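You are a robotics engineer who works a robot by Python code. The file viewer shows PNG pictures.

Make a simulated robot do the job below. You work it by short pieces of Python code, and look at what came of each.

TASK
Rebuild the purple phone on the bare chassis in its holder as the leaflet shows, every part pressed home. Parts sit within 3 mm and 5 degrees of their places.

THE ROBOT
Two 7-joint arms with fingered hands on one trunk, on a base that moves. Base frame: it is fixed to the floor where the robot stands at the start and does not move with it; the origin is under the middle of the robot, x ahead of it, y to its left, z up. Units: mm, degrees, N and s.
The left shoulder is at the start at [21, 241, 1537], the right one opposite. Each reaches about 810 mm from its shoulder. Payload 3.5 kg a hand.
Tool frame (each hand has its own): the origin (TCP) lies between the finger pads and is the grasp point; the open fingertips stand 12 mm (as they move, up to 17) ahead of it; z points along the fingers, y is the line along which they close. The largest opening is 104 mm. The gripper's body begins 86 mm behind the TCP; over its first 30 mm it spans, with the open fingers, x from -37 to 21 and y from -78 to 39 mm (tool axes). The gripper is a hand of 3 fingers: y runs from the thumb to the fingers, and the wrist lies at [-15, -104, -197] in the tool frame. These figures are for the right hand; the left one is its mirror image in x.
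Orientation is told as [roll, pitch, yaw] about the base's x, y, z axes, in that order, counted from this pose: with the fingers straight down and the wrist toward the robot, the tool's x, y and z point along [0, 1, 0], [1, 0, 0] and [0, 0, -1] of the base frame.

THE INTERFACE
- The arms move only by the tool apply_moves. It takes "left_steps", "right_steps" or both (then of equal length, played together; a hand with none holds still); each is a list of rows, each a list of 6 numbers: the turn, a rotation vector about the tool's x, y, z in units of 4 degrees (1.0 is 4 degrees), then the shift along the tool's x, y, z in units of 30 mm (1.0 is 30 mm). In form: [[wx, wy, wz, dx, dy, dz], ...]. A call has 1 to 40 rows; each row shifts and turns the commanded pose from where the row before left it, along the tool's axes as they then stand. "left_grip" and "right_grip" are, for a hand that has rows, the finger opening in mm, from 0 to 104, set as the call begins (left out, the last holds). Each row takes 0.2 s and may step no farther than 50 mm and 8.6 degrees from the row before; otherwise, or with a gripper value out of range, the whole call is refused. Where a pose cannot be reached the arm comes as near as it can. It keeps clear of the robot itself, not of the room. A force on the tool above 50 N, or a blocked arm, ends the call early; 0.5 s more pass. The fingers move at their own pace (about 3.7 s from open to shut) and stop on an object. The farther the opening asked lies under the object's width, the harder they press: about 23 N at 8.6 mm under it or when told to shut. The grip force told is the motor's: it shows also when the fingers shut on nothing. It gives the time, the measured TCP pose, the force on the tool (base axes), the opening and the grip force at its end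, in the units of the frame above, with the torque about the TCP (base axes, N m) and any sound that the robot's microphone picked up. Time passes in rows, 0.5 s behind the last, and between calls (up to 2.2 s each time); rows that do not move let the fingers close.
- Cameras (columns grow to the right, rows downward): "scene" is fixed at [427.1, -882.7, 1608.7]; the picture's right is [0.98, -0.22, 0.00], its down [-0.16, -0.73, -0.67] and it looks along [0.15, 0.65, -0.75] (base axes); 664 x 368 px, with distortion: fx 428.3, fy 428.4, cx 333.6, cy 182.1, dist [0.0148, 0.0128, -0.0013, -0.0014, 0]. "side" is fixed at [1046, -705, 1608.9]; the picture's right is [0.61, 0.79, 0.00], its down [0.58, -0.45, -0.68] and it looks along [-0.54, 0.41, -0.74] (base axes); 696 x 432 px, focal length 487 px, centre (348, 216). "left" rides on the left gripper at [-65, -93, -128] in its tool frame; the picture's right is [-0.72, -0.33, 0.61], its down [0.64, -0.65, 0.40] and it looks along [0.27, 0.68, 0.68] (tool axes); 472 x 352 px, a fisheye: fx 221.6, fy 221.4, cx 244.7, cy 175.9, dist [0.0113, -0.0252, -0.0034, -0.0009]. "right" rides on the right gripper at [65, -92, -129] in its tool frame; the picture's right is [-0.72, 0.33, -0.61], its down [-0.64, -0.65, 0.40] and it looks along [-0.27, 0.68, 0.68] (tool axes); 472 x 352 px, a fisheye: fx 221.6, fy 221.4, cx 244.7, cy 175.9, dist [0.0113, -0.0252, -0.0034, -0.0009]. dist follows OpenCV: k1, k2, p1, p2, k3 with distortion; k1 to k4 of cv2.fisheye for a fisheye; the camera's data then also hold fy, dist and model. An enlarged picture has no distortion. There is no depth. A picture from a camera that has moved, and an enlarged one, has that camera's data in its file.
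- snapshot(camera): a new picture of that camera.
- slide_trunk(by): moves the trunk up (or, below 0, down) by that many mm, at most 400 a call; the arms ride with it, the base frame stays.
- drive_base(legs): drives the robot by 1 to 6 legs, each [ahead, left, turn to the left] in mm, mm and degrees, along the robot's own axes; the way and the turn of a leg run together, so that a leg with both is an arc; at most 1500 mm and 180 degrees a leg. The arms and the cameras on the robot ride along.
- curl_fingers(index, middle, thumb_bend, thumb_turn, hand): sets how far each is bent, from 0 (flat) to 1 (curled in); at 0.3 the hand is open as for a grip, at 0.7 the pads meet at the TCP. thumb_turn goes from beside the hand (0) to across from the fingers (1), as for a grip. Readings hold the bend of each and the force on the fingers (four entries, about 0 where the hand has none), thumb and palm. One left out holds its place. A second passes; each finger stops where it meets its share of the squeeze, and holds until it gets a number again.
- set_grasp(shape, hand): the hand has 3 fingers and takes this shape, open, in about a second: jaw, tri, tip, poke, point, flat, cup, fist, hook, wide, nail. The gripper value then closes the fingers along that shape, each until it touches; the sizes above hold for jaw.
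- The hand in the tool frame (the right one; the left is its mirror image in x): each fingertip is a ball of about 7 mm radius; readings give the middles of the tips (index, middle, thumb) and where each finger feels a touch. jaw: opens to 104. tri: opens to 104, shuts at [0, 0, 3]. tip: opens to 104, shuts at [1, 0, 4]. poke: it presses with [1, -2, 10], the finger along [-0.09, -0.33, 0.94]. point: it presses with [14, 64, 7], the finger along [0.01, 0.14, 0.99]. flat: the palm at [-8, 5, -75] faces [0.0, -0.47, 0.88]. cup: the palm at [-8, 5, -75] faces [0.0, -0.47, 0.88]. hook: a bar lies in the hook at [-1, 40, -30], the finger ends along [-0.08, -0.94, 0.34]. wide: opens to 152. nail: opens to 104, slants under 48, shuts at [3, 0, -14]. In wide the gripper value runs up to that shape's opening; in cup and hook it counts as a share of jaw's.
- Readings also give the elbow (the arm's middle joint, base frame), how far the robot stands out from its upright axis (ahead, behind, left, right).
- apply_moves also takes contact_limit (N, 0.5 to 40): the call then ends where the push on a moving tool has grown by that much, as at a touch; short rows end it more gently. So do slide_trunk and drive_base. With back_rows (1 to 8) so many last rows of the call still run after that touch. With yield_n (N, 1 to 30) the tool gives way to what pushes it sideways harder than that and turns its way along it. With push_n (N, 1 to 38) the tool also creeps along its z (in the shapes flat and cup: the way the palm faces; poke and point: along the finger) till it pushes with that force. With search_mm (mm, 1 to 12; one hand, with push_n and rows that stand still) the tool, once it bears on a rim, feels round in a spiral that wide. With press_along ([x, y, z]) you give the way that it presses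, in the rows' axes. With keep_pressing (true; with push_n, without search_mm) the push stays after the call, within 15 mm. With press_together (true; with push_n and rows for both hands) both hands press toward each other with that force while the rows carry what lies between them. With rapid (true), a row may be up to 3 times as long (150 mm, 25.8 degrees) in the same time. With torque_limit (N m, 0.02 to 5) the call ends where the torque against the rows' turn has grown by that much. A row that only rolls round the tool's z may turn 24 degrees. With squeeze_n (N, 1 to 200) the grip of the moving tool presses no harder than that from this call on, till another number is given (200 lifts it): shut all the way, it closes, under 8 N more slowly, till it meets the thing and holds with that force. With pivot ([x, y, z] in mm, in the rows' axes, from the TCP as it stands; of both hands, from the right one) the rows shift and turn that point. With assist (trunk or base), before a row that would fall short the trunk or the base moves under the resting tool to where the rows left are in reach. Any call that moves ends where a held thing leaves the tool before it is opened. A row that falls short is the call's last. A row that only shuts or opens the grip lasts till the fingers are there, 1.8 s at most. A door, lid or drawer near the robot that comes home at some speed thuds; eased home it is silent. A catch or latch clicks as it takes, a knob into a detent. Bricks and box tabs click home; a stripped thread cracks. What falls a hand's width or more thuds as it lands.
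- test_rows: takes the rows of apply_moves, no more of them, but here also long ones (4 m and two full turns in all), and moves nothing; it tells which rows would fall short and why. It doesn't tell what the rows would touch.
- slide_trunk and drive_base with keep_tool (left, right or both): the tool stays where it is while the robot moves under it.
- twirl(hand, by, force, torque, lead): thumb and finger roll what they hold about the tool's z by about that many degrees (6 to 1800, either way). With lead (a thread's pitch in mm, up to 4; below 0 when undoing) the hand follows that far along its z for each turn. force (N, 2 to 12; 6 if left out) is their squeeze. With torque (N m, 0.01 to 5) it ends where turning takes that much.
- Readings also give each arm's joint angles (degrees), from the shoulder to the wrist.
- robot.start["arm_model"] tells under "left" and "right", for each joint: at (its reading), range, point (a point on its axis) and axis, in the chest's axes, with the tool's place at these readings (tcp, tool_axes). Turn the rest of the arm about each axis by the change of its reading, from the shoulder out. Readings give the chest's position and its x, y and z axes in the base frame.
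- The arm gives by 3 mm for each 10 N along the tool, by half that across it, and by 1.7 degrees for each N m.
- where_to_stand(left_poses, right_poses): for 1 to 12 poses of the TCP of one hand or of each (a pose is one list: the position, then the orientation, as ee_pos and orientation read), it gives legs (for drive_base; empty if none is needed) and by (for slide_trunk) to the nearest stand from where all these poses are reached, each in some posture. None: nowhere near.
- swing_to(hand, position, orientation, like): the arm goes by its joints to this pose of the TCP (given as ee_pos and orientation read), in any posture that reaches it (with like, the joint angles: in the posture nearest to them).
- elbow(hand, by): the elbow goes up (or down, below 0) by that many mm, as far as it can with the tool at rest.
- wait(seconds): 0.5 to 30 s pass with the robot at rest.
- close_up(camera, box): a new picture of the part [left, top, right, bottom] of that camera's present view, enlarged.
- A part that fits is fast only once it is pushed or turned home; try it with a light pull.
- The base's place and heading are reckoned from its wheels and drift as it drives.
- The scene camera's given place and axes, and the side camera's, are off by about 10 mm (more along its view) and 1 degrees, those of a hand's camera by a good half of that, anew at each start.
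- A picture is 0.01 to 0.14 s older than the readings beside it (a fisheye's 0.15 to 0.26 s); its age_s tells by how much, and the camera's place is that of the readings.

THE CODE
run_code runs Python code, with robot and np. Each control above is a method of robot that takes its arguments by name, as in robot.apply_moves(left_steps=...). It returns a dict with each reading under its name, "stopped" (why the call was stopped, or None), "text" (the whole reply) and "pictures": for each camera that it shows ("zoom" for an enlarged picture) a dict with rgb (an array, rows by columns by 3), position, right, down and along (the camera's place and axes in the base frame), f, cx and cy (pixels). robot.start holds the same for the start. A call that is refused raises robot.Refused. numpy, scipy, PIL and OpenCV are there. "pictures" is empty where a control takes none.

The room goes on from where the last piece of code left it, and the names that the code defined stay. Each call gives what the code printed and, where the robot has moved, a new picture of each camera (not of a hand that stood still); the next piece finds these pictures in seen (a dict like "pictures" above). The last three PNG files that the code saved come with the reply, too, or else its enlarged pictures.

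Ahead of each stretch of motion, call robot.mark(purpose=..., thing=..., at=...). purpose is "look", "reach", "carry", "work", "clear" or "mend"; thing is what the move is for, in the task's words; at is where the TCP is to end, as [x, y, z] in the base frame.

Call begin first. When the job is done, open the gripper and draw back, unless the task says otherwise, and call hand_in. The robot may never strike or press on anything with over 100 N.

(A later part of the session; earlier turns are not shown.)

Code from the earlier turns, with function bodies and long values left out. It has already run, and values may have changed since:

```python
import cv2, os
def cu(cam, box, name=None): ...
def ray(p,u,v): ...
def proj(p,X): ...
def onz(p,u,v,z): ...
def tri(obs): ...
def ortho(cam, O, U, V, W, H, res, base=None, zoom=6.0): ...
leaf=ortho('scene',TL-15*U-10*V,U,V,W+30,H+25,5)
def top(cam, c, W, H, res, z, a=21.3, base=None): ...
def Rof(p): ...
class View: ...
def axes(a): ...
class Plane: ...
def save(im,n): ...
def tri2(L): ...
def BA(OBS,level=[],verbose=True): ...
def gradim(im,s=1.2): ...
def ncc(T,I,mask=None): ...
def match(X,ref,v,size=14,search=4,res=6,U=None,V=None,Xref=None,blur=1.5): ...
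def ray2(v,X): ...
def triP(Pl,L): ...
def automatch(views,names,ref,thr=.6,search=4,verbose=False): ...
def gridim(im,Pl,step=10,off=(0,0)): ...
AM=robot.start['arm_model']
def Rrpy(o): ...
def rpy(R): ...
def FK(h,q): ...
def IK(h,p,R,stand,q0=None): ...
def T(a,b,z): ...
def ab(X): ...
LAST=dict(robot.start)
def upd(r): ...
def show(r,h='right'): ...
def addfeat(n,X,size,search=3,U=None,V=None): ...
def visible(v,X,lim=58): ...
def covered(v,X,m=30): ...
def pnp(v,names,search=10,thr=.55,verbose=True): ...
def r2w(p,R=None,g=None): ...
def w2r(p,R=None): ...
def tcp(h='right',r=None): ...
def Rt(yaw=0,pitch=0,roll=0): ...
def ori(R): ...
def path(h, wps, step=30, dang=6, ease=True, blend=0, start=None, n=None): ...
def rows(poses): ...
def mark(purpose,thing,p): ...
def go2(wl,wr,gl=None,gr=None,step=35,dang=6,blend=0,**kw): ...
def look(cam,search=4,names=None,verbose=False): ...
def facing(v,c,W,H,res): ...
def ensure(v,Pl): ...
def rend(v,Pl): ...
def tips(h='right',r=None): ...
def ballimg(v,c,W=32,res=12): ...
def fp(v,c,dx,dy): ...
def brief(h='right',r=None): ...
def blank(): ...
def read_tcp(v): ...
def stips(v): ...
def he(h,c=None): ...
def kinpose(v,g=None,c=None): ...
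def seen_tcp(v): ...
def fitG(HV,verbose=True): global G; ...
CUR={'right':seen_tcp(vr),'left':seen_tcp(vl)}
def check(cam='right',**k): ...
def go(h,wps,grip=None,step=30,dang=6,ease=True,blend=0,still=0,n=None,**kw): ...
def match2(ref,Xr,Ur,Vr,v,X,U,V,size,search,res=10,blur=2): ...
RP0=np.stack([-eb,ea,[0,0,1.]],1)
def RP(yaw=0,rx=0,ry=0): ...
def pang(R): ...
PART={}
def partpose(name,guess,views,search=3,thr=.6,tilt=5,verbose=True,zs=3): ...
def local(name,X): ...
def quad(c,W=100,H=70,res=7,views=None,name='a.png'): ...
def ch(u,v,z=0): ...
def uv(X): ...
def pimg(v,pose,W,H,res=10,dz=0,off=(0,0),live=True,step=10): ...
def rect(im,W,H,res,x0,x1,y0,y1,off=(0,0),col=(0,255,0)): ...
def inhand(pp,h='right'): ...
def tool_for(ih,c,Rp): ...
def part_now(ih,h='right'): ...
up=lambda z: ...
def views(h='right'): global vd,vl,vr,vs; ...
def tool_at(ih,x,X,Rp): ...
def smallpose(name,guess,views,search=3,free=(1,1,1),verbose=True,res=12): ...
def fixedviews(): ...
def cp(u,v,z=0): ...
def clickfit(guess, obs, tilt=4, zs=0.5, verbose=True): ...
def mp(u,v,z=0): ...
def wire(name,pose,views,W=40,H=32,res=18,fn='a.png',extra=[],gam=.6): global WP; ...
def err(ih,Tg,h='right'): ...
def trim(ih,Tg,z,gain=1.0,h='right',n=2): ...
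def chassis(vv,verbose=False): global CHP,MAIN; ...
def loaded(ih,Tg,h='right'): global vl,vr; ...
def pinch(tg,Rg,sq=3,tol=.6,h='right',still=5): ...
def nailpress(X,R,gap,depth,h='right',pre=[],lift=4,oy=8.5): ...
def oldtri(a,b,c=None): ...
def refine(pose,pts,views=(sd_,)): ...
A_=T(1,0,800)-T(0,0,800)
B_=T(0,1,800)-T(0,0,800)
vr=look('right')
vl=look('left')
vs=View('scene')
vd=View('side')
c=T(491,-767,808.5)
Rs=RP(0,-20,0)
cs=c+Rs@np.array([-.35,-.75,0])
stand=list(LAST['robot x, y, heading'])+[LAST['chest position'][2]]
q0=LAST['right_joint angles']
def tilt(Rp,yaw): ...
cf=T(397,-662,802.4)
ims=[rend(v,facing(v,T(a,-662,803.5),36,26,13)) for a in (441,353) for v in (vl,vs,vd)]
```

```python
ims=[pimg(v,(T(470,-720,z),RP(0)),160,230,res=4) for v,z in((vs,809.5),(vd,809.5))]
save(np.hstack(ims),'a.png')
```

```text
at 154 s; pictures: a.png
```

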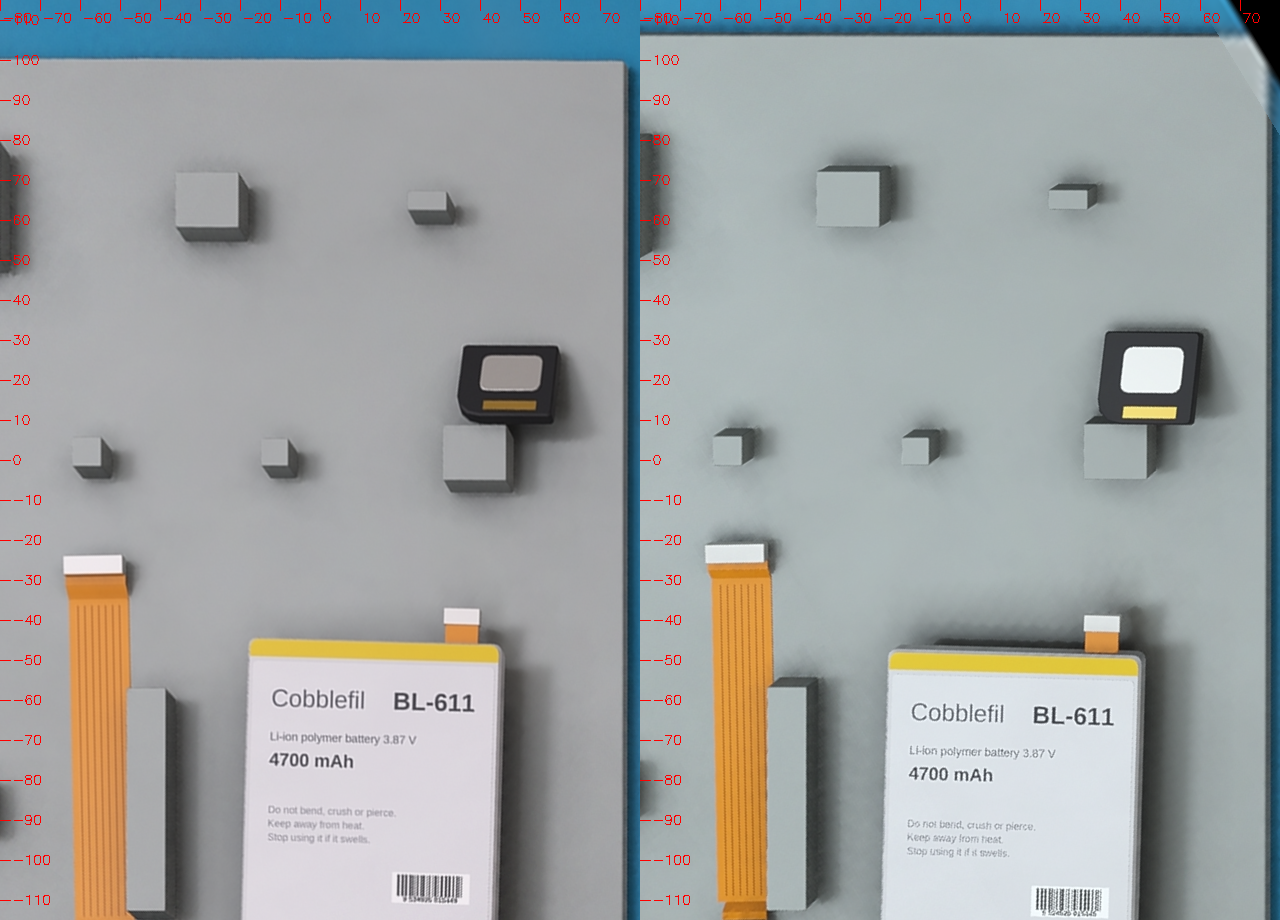

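```python
THING='speaker'
Rg=tilt(RP(0,-17,0),-4); tg=cs-Rg@np.array([3.3,.2,-8.0]); print(ab(tg),ori(Rg))
p0=CUR['right'][0]
mark('reach','speaker',tg)
r=go('right',[(p0+up(22),None),(tg+up(38)-A_*8+B_*15,Rg),(tg+up(8)+A_*2,Rg)],grip=25,step=40,dang=4,blend=10,still=2)
vv=views(); print('to go',ab(tg-CUR['right'][0]))
pp=partpose('spk',(cs,Rs),vv,search=2)
wire('spk',pp,vv,W=80,H=60,res=8)
```

```text
[ 487.55 -769.93  801.23] [-1.22 16.96 -4.18]
right t 156.8 ab [ 489.88 -768.54  807.72] ori [-1.   17.01 -3.88] F [-0.22 -0.56  0.1 ] gap 25.9 gf 0.2 ff [0.0, 0.1, 0.1, 0.0, 0.0, 0.0] 
   tips [[1.9, 20.3, -14.0], [-9.2, -3.4, -47.1], [2.4, -21.8, -15.3]] stop None {'left_mean force': [0.05, 0.02, 0.04], 'right_mean force': [0.42, -0.02, -0.04]}
right pnp n 5 seen-kin [ 0.25 -0.97 -1.72] [ 0.01  0.11 -0.09]
 seen tcp [ 490.08 -769.46  806.04] [-1.   17.12 -3.97] expected [ 489.55 -769.93  809.23] [-1.22 16.96 -4.18] tips [[513.68, -768.95, 813.41], [473.96, -765.67, 827.04]]
left pnp n 21 seen-kin [ 1.25 -1.29 -0.17] [0.08 0.08 0.  ]
to go [-2.53 -0.47 -4.81]
spk at [ 490.21 -766.75  808.84] angles [-20.29  -1.04  -0.13] [(0, 'ri', 0.96, 0.22), (1, 'ri', 0.96, 0.18), (1, 'sc', 0.99, 0.11), (2, 'ri', 0.93, 0.11), (3, 'sc', 0.97, 0.06), (4, 'ri', 0.83, 0.03), (5, 'sc', 0.97, 0.01), (5, 'si', 0.97, 0.16)]
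at 157 s; pictures: scene, right, side, a.png
```

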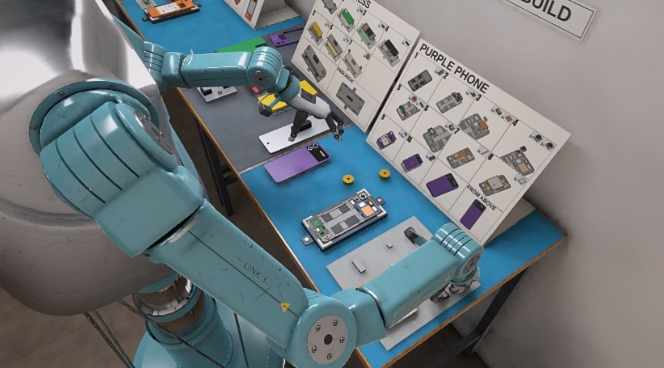

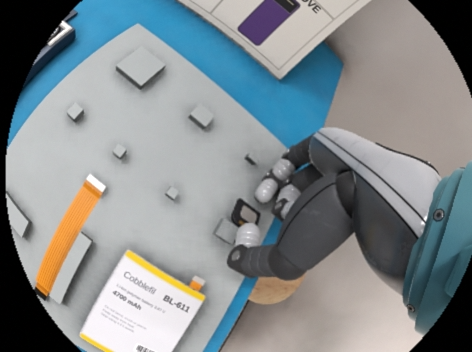

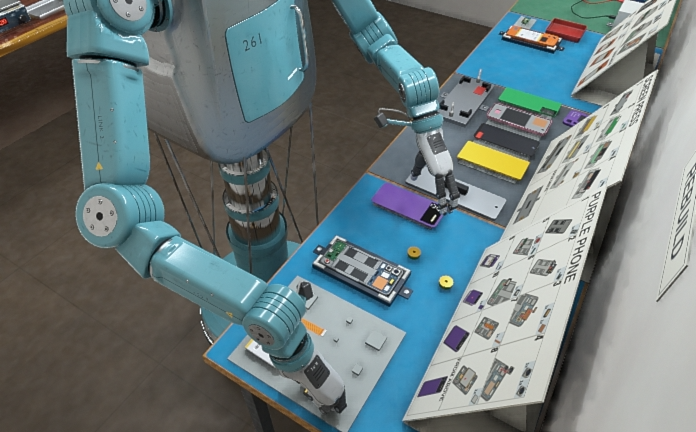

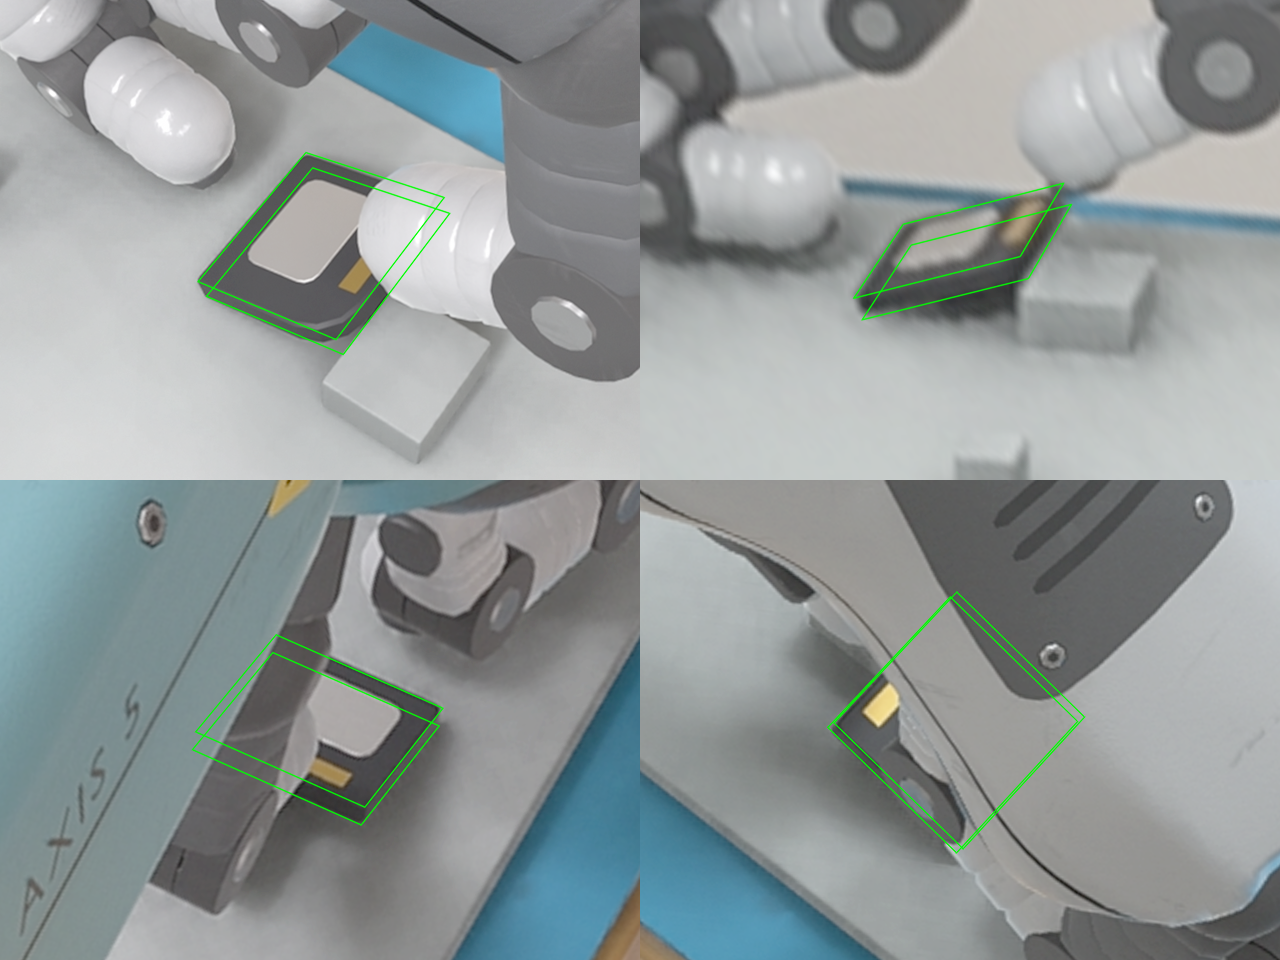

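```python
print([m[0] for m in vr.M])
tp=stips(vr); Pl=facing(vl,cs+up(5),80,50,16); im=np.ascontiguousarray(rend(vl,Pl))
for X_,rad in((tp[0],7),(tp[2],7.6)):
    q=Pl.px(X_,vl); cv2.circle(im,tuple(np.round(q).astype(int)),int(rad*16),(255,0,0),1,cv2.LINE_AA)
save(im,'a.png')
```

```text
['Lfa', 'bl', 'mah', 'mTL', 'Lg']
at 157 s; pictures: a.png
```

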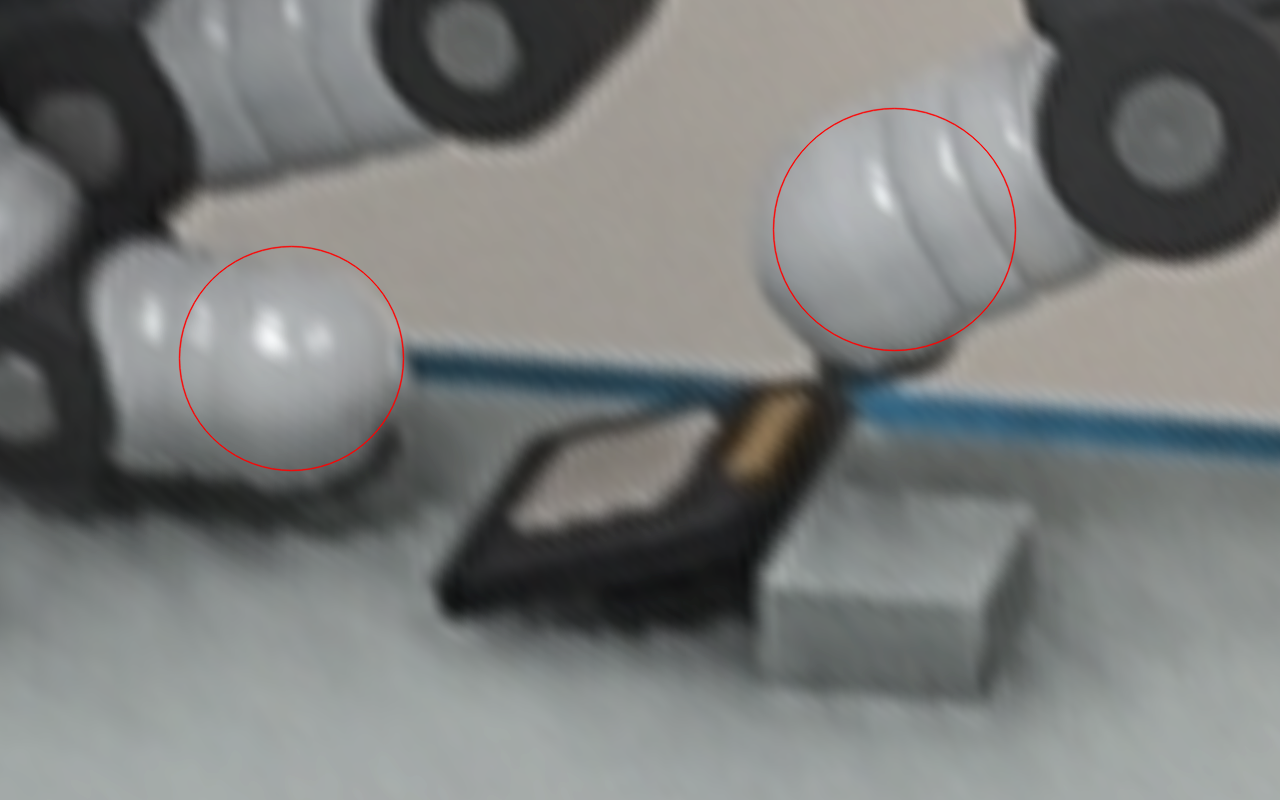

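```python
def test(h,wps,step=60,dang=8):
    ps=path(h,wps,step,dang,True,0,n=None,start=CUR[h]); r=robot.test_rows(**{h+'_steps':rows(ps)}); print(r['text'][-700:])
for yw,tl in((86,-20),(86,-10),(86,0)):
    Rg2=tilt(RP(0,tl,0),yw); tg2=cs-Rg2@np.array([2.9,.2,-8.2])
    print(yw,tl); test('right',[(tg2+up(12),Rg2),(tg2,Rg2)])
print(LAST['right_joint angles'],LAST['chest position'],LAST['chest axes'])
```

```text
86 -20
right hand would fall short: row 11, 12, 13, 14, 15, 16, 17, 18 (row 11: the arm is stretched; short by 1.0 mm and 7.0 degrees; the last pose is in reach with the trunk moved by -200.0 mm; with assist the robot looks for a place from which the rows are in reach)
right fingertips at the last pose, as now bent (base frame): [[733.0, -530.0, 816.0], [760.0, -546.0, 844.0], [745.0, -569.0, 818.0]]
86 -10
right hand would fall short: row 13, 14, 15, 17, 18 (row 13: the arm is stretched; short by 1.0 mm and 6.0 degrees; the last pose is in reach with the trunk moved by -150.0 mm; with assist the robot looks for a place from which the rows are in reach)
right fingertips at the last pose, as now bent (base frame): [[732.0, -530.0, 816.0], [755.0, -548.0, 847.0], [744.0, -569.0, 818.0]]
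86 0
right hand would fall short: row 16, 17, 18 (row 16: the arm is stretched; short by 2.0 mm and 4.0 degrees; the last pose is in reach with the trunk moved by -100.0 mm; with assist the robot looks for a place from which the rows are in reach)
right fingertips at the last pose, as now bent (base frame): [[731.0, -530.0, 817.0], [748.0, -550.0, 850.0], [743.0, -570.0, 818.0]]
[24.6, 36.6, -21.9, 70.5, 36.9, -63.0, 9.4] [173.5, -337.6, 1308.1] [[0.9346, 0.3504, -0.0603], [-0.3511, 0.9363, 0.0], [0.0564, 0.0212, 0.9982]]
at 157 s; pictures: scene, side
```

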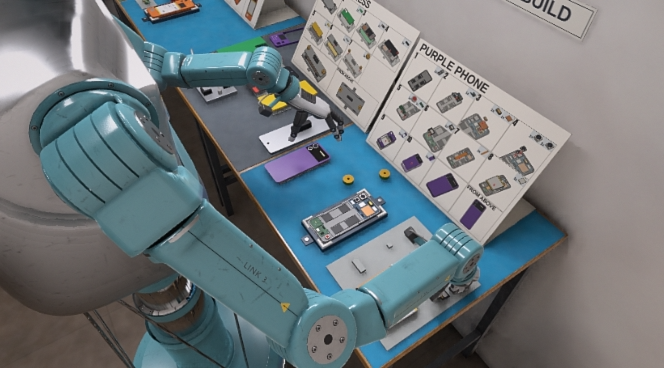

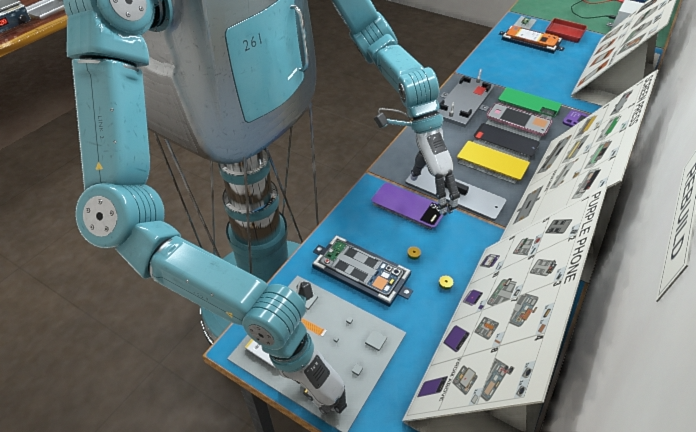

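```python
Rg=Rt(-4,11,0); f=lambda a,b,z:(T(a,b,z+8.5)-Rg@np.array([1.9,20.3,-14]),Rg)
p0=CUR['right'][0]
W=[(p0+up(3)-A_*4,None),f(495.5,-766.5,811.5),f(495,-766.5,807.3),f(498,-767.5,803.9),f(499.5,-777.5,803.9)]
print([ab(w[0]) for w in W])
mark('work','speaker',W[-1][0])
r=go('right',W[:2],step=8,dang=3,blend=2)
r=go('right',W[2:],step=3,blend=1,still=2)
vr=look('right'); vl=look('left'); vs=View('scene'); vd=View('side'); vv=[vr,vl,vs,vd]
print(ab(seen_tcp(vr)[0]),ab(stips(vr)))
pp=partpose('spk',(T(494,-776,805.1),RP(0)),vv,search=6)
wire('spk',pp,vv,W=80,H=60,res=8)
```

```text
[array([ 486.08, -769.46,  809.04]), array([ 472.82, -766.82,  810.13]), array([ 472.32, -766.82,  805.93]), array([ 475.32, -767.82,  802.53]), array([ 476.82, -777.82,  802.53])]
right t 158.1 ab [ 473.29 -765.48  812.22] ori [ 0.1  10.91 -3.98] F [-0.76 -0.03  0.  ] gap 25.9 gf 0.0 ff [0.1, 0.0, 0.0, 0.0, 0.0, 0.0] 
   tips [[1.9, 20.3, -14.0], [-9.2, -3.4, -47.1], [2.4, -21.8, -15.3]] stop None {}
right t 160.6 ab [ 475.96 -777.39  805.82] ori [ 0.1  10.91 -3.98] F [-0.    0.54  2.7 ] gap 25.4 gf 0.1 ff [2.4, 0.0, 0.0, 0.0, 0.0, 0.0] 
   tips [[1.9, 20.3, -14.0], [-9.2, -3.4, -47.1], [2.4, -21.8, -15.3]] stop None {'left_mean force': [0.4, 0.04, -0.14], 'right_mean force': [-0.18, 0.39, 2.52], 'right_touch': [[6.5, 16.4, -6.9], None, None]}
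right pnp n 6 seen-kin [ 1.89  0.02 -1.52] [-0.04 -0.08 -0.04]
left pnp n 21 seen-kin [ 1.14 -1.31 -0.04] [0.07 0.07 0.  ]
[ 477.85 -777.36  804.29] [[ 500.49 -777.07  814.23]
 [ 482.69 -786.97  851.18]
 [ 459.52 -773.68  823.41]]
spk at [ 491.01 -767.65  807.57] angles [-19.7   -0.54  -0.15] [(0, 'ri', 0.94, 0.03), (2, 'ri', 0.94, 0.07), (3, 'ri', 0.93, 0.07), (4, 'ri', 0.9, 0.03), (5, 'ri', 0.88, 0.04)]
at 161 s; pictures: scene, right, side, a.png
```

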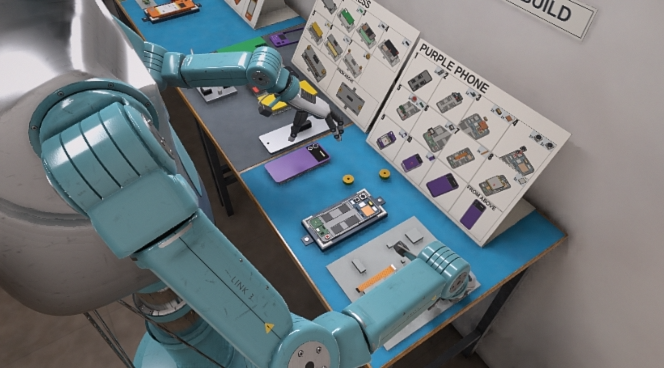

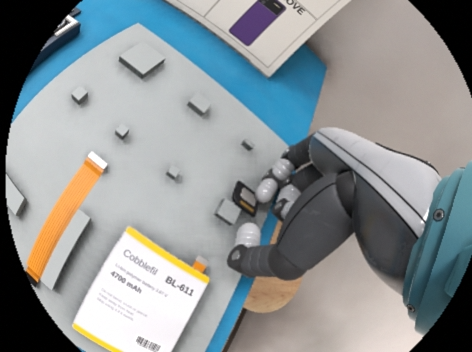

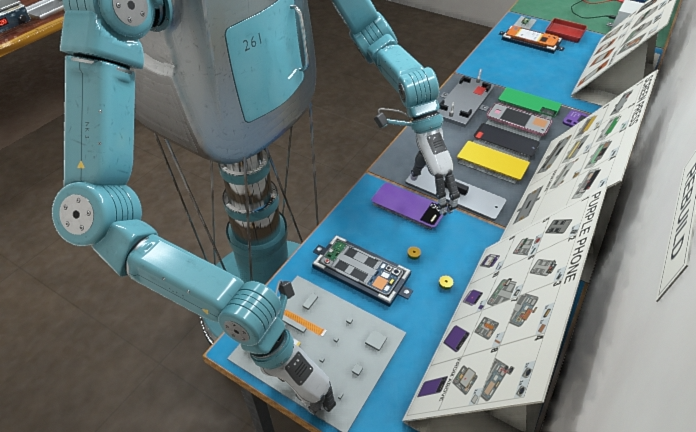

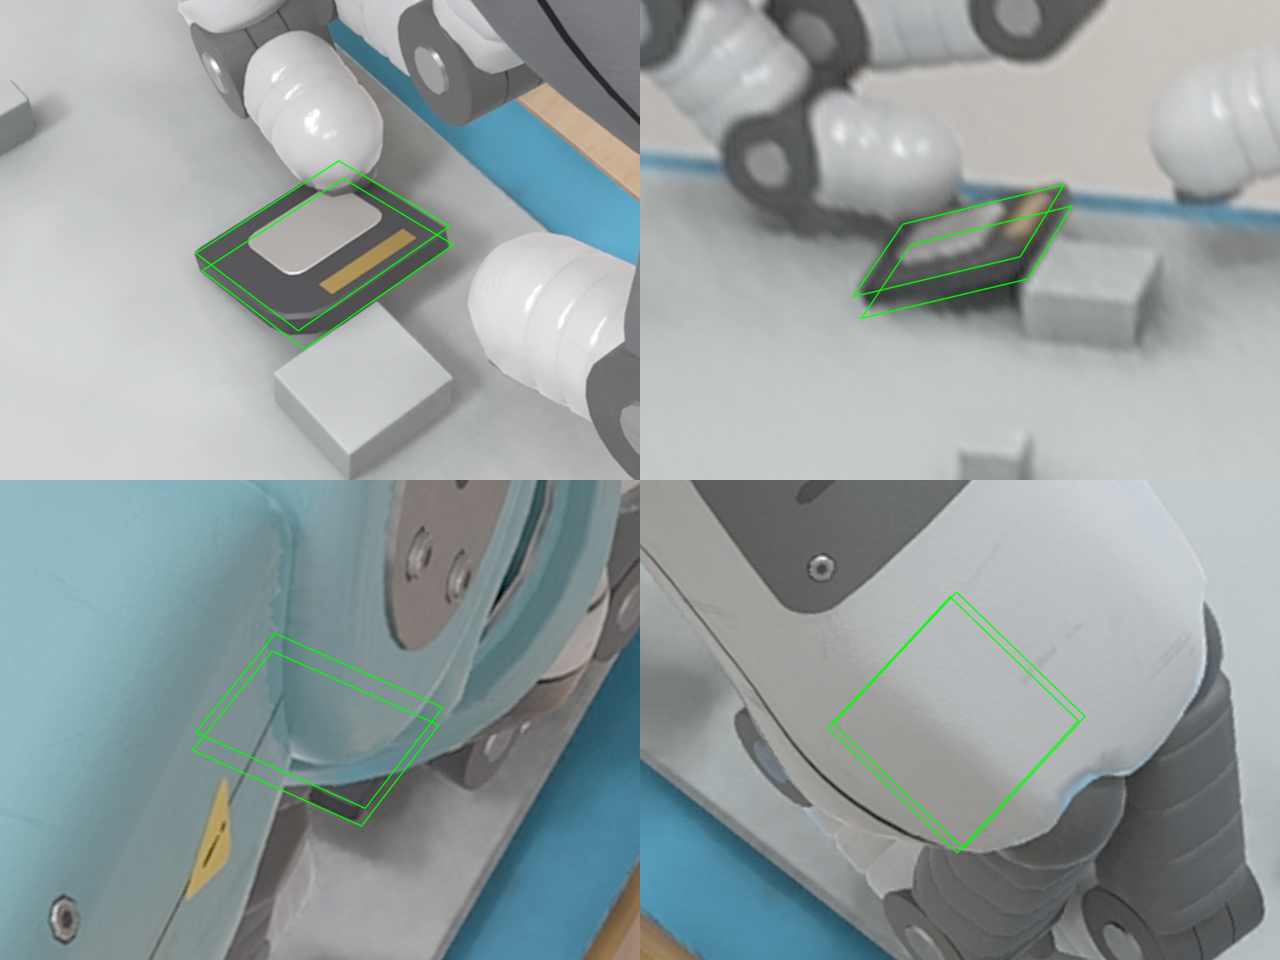

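```python
p0=CUR['right'][0]+A_*1.0; CUR['right']=(p0+up(.5),CUR['right'][1])
Rg=Rt(-1,13,0)
W=[f(500,-775,809.5),f(498,-746,809.5),f(489.5,-744,805),f(489.5,-745,802.7)]
mark('work','speaker',f(489.5,-760.5,802.6)[0])
r=go('right',W,step=12,dang=3,blend=3,still=2)
vr=check('right')
pp=partpose('spk',(cs,Rs),[vr],search=3,zs=.1)
vl=look('left');wire('spk',pp,[vr,vl],W=80,H=60,res=8)
```

```text
right t 162.5 ab [ 464.9  -746.07  802.92] ori [ 0.2  12.91 -1.28] F [-0.72 -0.47  0.1 ] gap 25.0 gf 0.1 ff [0.0, 0.0, 0.1, 0.0, 0.0, 0.0] 
   tips [[2.1, 19.8, -13.1], [-9.2, -3.4, -47.1], [2.4, -21.8, -15.3]] stop None {'left_mean force': [0.37, -0.38, -0.08], 'right_mean force': [-0.09, -0.13, 0.08]}
right pnp n 6 seen-kin [1.47 0.19 0.  ] [-0.15 -0.13 -0.07]
 seen tcp [ 466.37 -745.88  802.94] [ 0.05 12.78 -1.38] expected [ 466.54 -746.5   802.13] [-0. 13. -1.] tips [[488.62, -744.32, 811.34], [448.55, -743.06, 822.68]]
spk at [ 489.8  -765.58  808.76] angles [-19.94   0.13  -0.48] [(3, 'ri', 0.61, 0.0)]
left pnp n 21 seen-kin [ 1.25 -1.19 -0.14] [0.08 0.09 0.01]
at 163 s; pictures: scene, right, side, a.png
```

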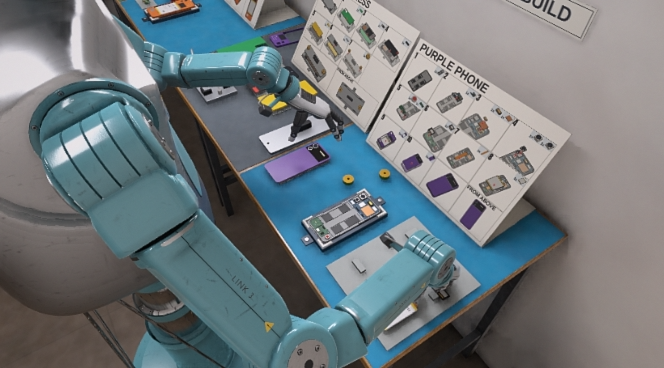

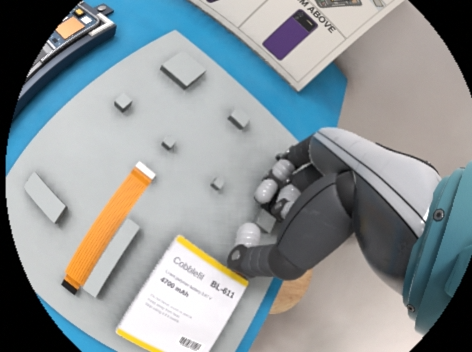

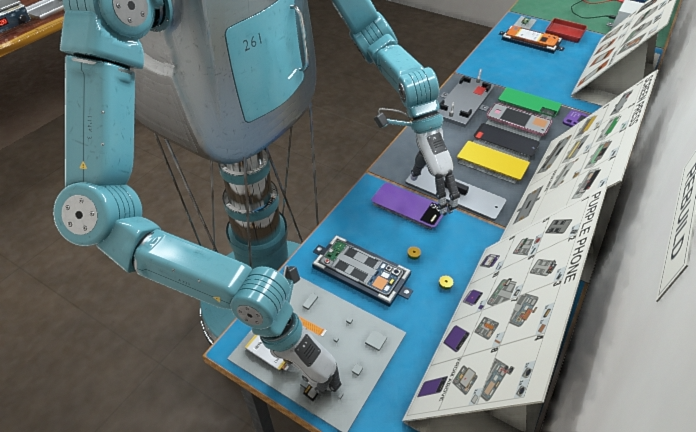

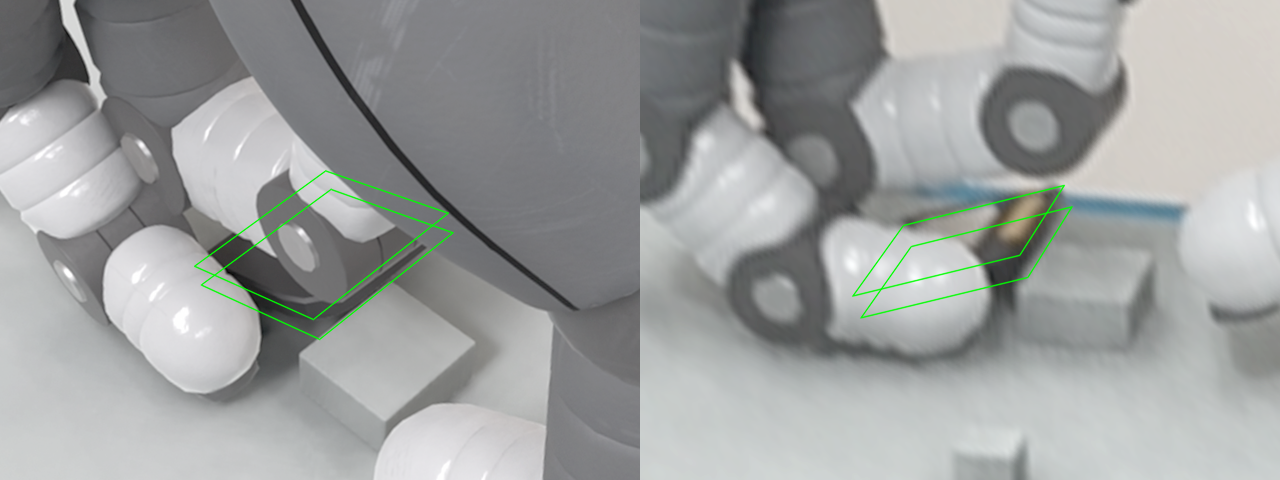

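```python
p0=CUR['right'][0]
r=go('right',[(p0+A_*.8-up(.4)-B_*3,None),(p0+A_*1.2-up(.4)-B_*14.5,None)],step=3.5,still=2)
vv=views()
for g in [(T(492,-777,805.1),RP(0)),(T(492,-777,805.1),RP(15)),(T(492,-777,805.1),RP(-15))]: pp=partpose('spk',g,vv,search=6,zs=.3)
quad(T(492,-777,805.1),80,60,8)
```

```text
right t 164.4 ab [ 465.18 -760.07  802.82] ori [ 0.2  12.91 -1.28] F [-0.13  0.48 -0.7 ] gap 25.0 gf 0.1 ff [0.0, 0.0, 0.0, 0.0, 0.0, 0.0] 
   tips [[2.1, 19.8, -13.1], [-9.2, -3.4, -47.1], [2.4, -21.8, -15.3]] stop None {'left_mean force': [-0.15, -0.12, -0.07], 'right_mean force': [-0.15, 0.28, 0.09]}
right pnp n 6 seen-kin [ 1.88 -0.14  0.21] [-0.12 -0.12 -0.04]
 seen tcp [ 467.06 -760.22  803.04] [ 0.08 12.79 -1.34] expected [ 467.57 -760.38  802.54] [ 0.05 12.78 -1.38] tips [[489.31, -758.66, 811.43], [449.25, -757.42, 822.79]]
left pnp n 21 seen-kin [ 1.18 -1.28 -0.07] [0.08 0.08 0.01]
spk at [ 490.59 -776.28  805.31] angles [-2.35  0.04  0.12] [(1, 'sc', 0.97, 0.13), (1, 'si', 0.98, 0.07), (2, 'ri', 0.77, 0.08), (3, 'sc', 0.97, 0.11), (3, 'si', 0.97, 0.01), (4, 'ri', 0.9, 0.02), (4, 'sc', 0.74, 0.98), (4, 'si', 0.63, 0.94), (5, 'ri', 0.67, 0.08), (5, 'sc', 0.95, 0.12), (5, 'si', 0.91, 0.15)]
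spk at [ 490.59 -776.26  805.31] angles [-2.4   0.23  0.3 ] [(1, 'sc', 0.97, 0.11), (1, 'si', 0.98, 0.06), (2, 'ri', 0.77, 0.1), (3, 'sc', 0.97, 0.12), (3, 'si', 0.97, 0.03), (4, 'ri', 0.9, 0.01), (4, 'sc', 0.74, 1.02), (4, 'si', 0.63, 0.98), (5, 'ri', 0.67, 0.08), (5, 'sc', 0.95, 0.13), (5, 'si', 0.92, 0.15)]
spk at [ 490.59 -776.3   805.32] angles [-2.33 -0.1  -0.06] [(1, 'sc', 0.97, 0.11), (1, 'si', 0.98, 0.06), (2, 'ri', 0.77, 0.08), (3, 'sc', 0.96, 0.1), (3, 'si', 0.97, 0.04), (4, 'ri', 0.91, 0.04), (4, 'sc', 0.75, 0.91), (4, 'si', 0.62, 0.88), (5, 'ri', 0.68, 0.09), (5, 'sc', 0.95, 0.11), (5, 'si', 0.88, 0.15)]
at 164 s; pictures: scene, right, side, a.png
```

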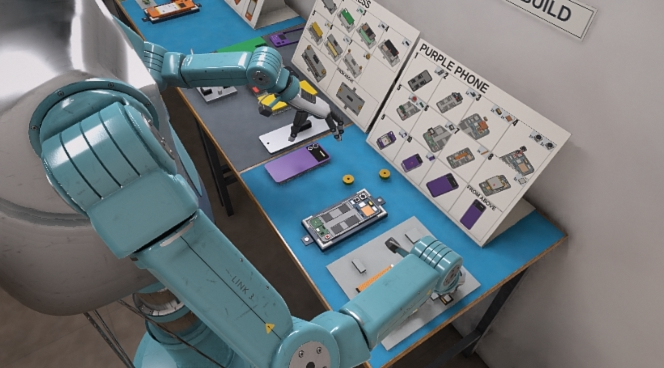

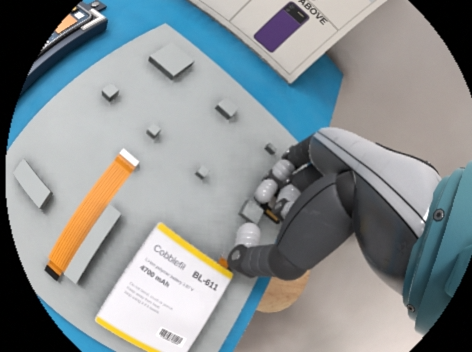

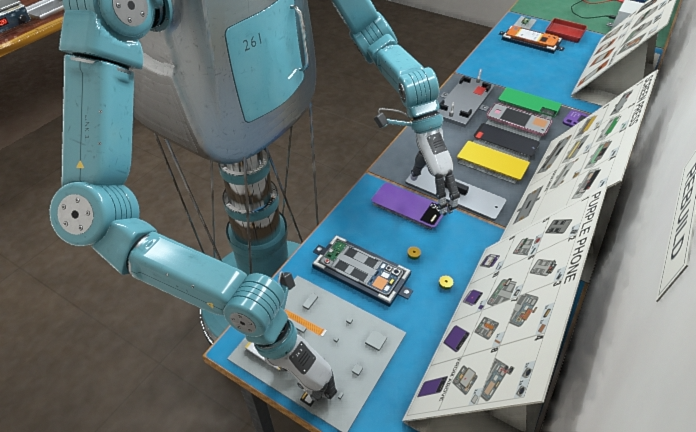

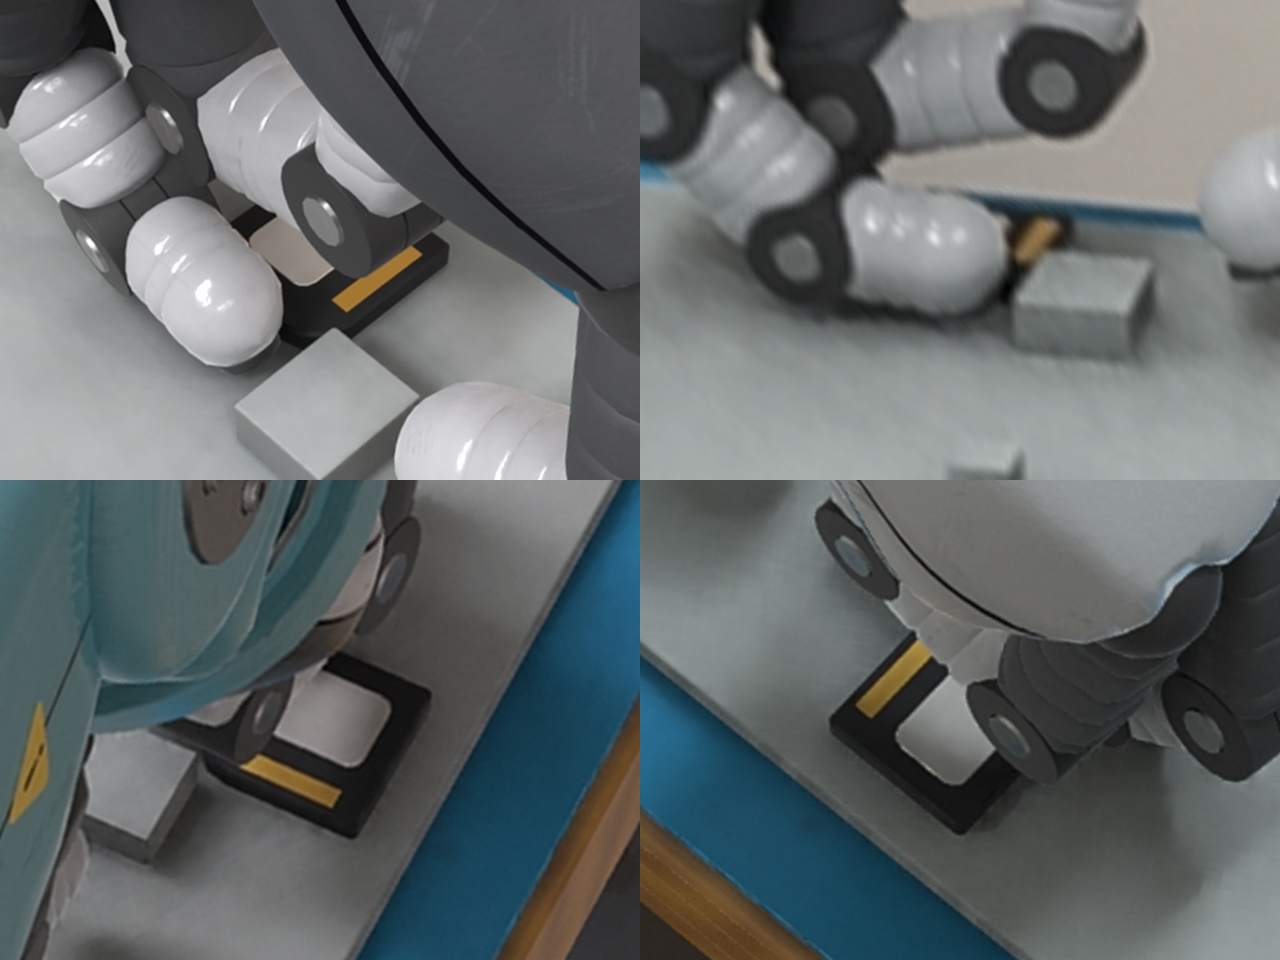

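```python
pp=(pp[0],RP(0)); Rg=Rt(-2.5,-.8,0); tg=pp[0]-Rg@np.array([3.8,0,-8.4]); print(ab(tg))
p0=CUR['right'][0]
mark('reach','speaker',tg)
r=go('right',[(p0+up(6)+B_*1,None),(tg+up(11)-A_*3,Rt(-2.5,1,0)),(tg+up(4.5),Rg)],grip=26,step=9,dang=4,blend=3,still=2)
vr=check('right'); print(ab(tg-CUR['right'][0]))
pp2=partpose('spk',pp,[vr],search=2,zs=.05,tilt=.1)
vl=look('left');wire('spk',pp,[vr,vl],W=80,H=60,res=8)
```

```text
[ 490.55 -780.1   796.92]
right t 166.6 ab [ 490.41 -779.32  800.32] ori [-0.1  -0.59 -2.38] F [-0.65  0.25 -0.3 ] gap 25.8 gf 0.0 ff [0.1, 0.0, 0.0, 0.0, 0.0, 0.0] 
   tips [[1.9, 21.4, -12.7], [-9.2, -3.4, -47.1], [2.4, -21.8, -15.3]] stop None {'left_mean force': [0.07, -0.09, 0.06], 'right_mean force': [0.33, -0.14, -0.02]}
right pnp n 5 seen-kin [ 0.75 -1.13  0.58] [ 0.01 -0.16 -0.1 ]
 seen tcp [ 491.15 -780.4   800.85] [-0.09 -0.75 -2.48] expected [ 490.55 -780.1   801.42] [ 0.  -0.8 -2.5] tips [[512.45, -779.41, 813.82], [469.28, -777.03, 815.86]]
[-0.61  0.3  -3.93]
spk at [ 490.55 -776.41  805.32] angles [-0.03  0.   -1.2 ] [(0, 'ri', 0.95, 0.25), (1, 'ri', 0.96, 0.04), (2, 'ri', 0.94, 0.23), (4, 'ri', 0.77, 0.32)]
left pnp n 21 seen-kin [ 1.   -1.32 -0.02] [0.08 0.07 0.  ]
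at 167 s; pictures: scene, right, side, a.png
```

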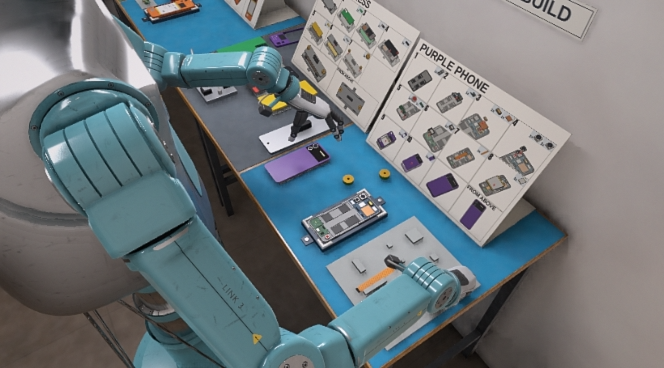

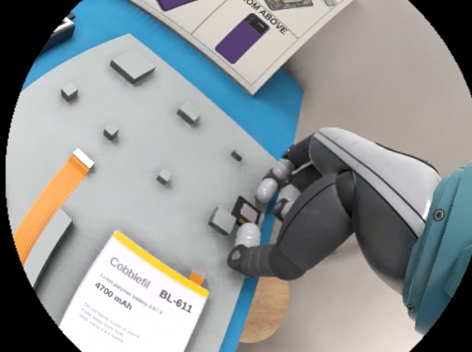

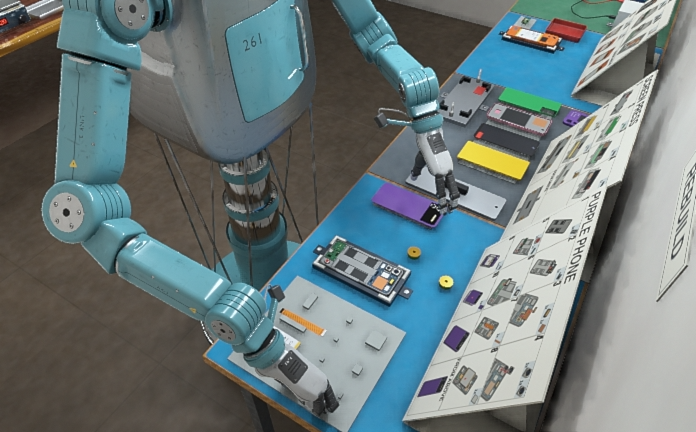

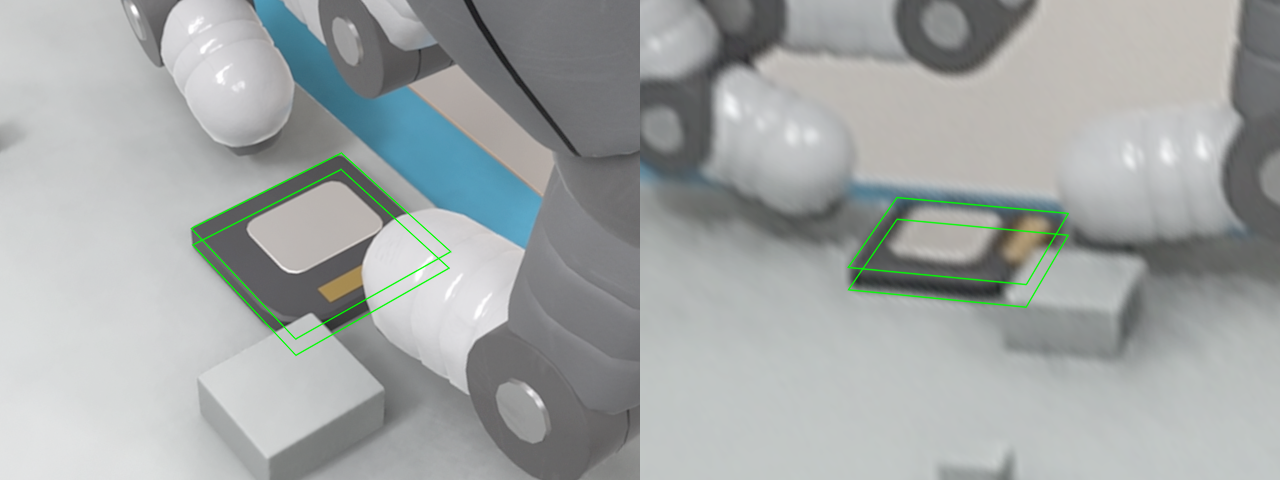

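```python
r=go('right',[(tg-up(.5)+A_*.4,None)],n=2)
r=go('right',[],grip=0,still=5,squeeze_n=5)
if r['right_finger_gap']>12:
    mark('carry','speaker',cp(-21.2,-66.6,-4))
    p0=CUR['right'][0]
    r=go('right',[(p0+up(22),None)],step=8,still=2)
vv=views()
pp=partpose('spk',(pp[0]+up(CUR['right'][0][2]-796.6),RP(1)),vv,search=3); IH=inhand(pp); print(IH[0])
wire('spk',pp,vv,W=60,H=45,res=10)
```

```text
right t 167.5 ab [ 490.15 -780.29  797.22] ori [-0.1  -0.69 -2.38] F [ 1.1  -0.75  1.  ] gap 26.1 gf 0.0 ff [1.3, 0.1, 0.0, 0.0, 0.0, 0.0] 
   tips [[2.3, 20.6, -14.0], [-9.2, -3.4, -47.1], [2.4, -21.8, -15.3]] stop None {'right_touch': [[6.5, 16.9, -6.7], None, None]}
right t 169.0 ab [ 489.79 -780.37  797.12] ori [-0.1  -0.69 -2.38] F [-0.66 -0.6   2.  ] gap 17.9 gf 5.5 ff [4.6, 0.1, 0.0, 0.0, 5.1, 0.0] 
   tips [[3.0, 15.4, -13.9], [-8.7, -4.5, -54.9], [2.7, -16.9, -15.3]] stop None {'left_mean force': [0.06, -0.22, -0.1], 'right_mean force': [-0.02, -0.19, 1.46], 'right_touch': [[0.4, 11.0, -7.9], None, [0.4, -11.8, -7.6]]}
right t 170.5 ab [ 489.84 -780.81  818.52] ori [-0.1  -0.59 -2.38] F [ 0.06 -0.67  0.1 ] gap 17.5 gf 5.0 ff [4.2, 0.0, 0.0, 0.1, 4.3, 0.0] 
   tips [[3.6, 16.0, -13.1], [-8.9, -2.8, -56.5], [2.7, -16.9, -15.3]] stop None {'left_mean force': [-0.03, 0.09, 0.24], 'right_mean force': [0.21, -0.11, -0.04], 'right_touch': [[-0.3, 11.0, -8.4], None, [-0.1, -10.9, -7.9]]}
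right pnp n 9 seen-kin [ 0.88  0.27 -0.84] [-0.07 -0.06 -0.08]
 seen tcp [ 490.7  -780.53  817.69] [-0.17 -0.65 -2.46] expected [ 490.95 -780.1   818.42] [-0.09 -0.75 -2.48] tips [[506.7, -777.58, 830.96], [473.77, -777.06, 832.79]]
left pnp n 21 seen-kin [ 1.19 -1.26 -0.06] [0.08 0.08 0.01]
spk at [ 491.12 -777.17  825.16] angles [-2.56 -4.14 -0.81] [(0, 'ri', 0.96, 0.03), (1, 'ri', 0.96, 0.01), (2, 'ri', 0.94, 0.02)]
[ 3.36  0.35 -7.48]
at 171 s; pictures: scene, right, side, a.png
```

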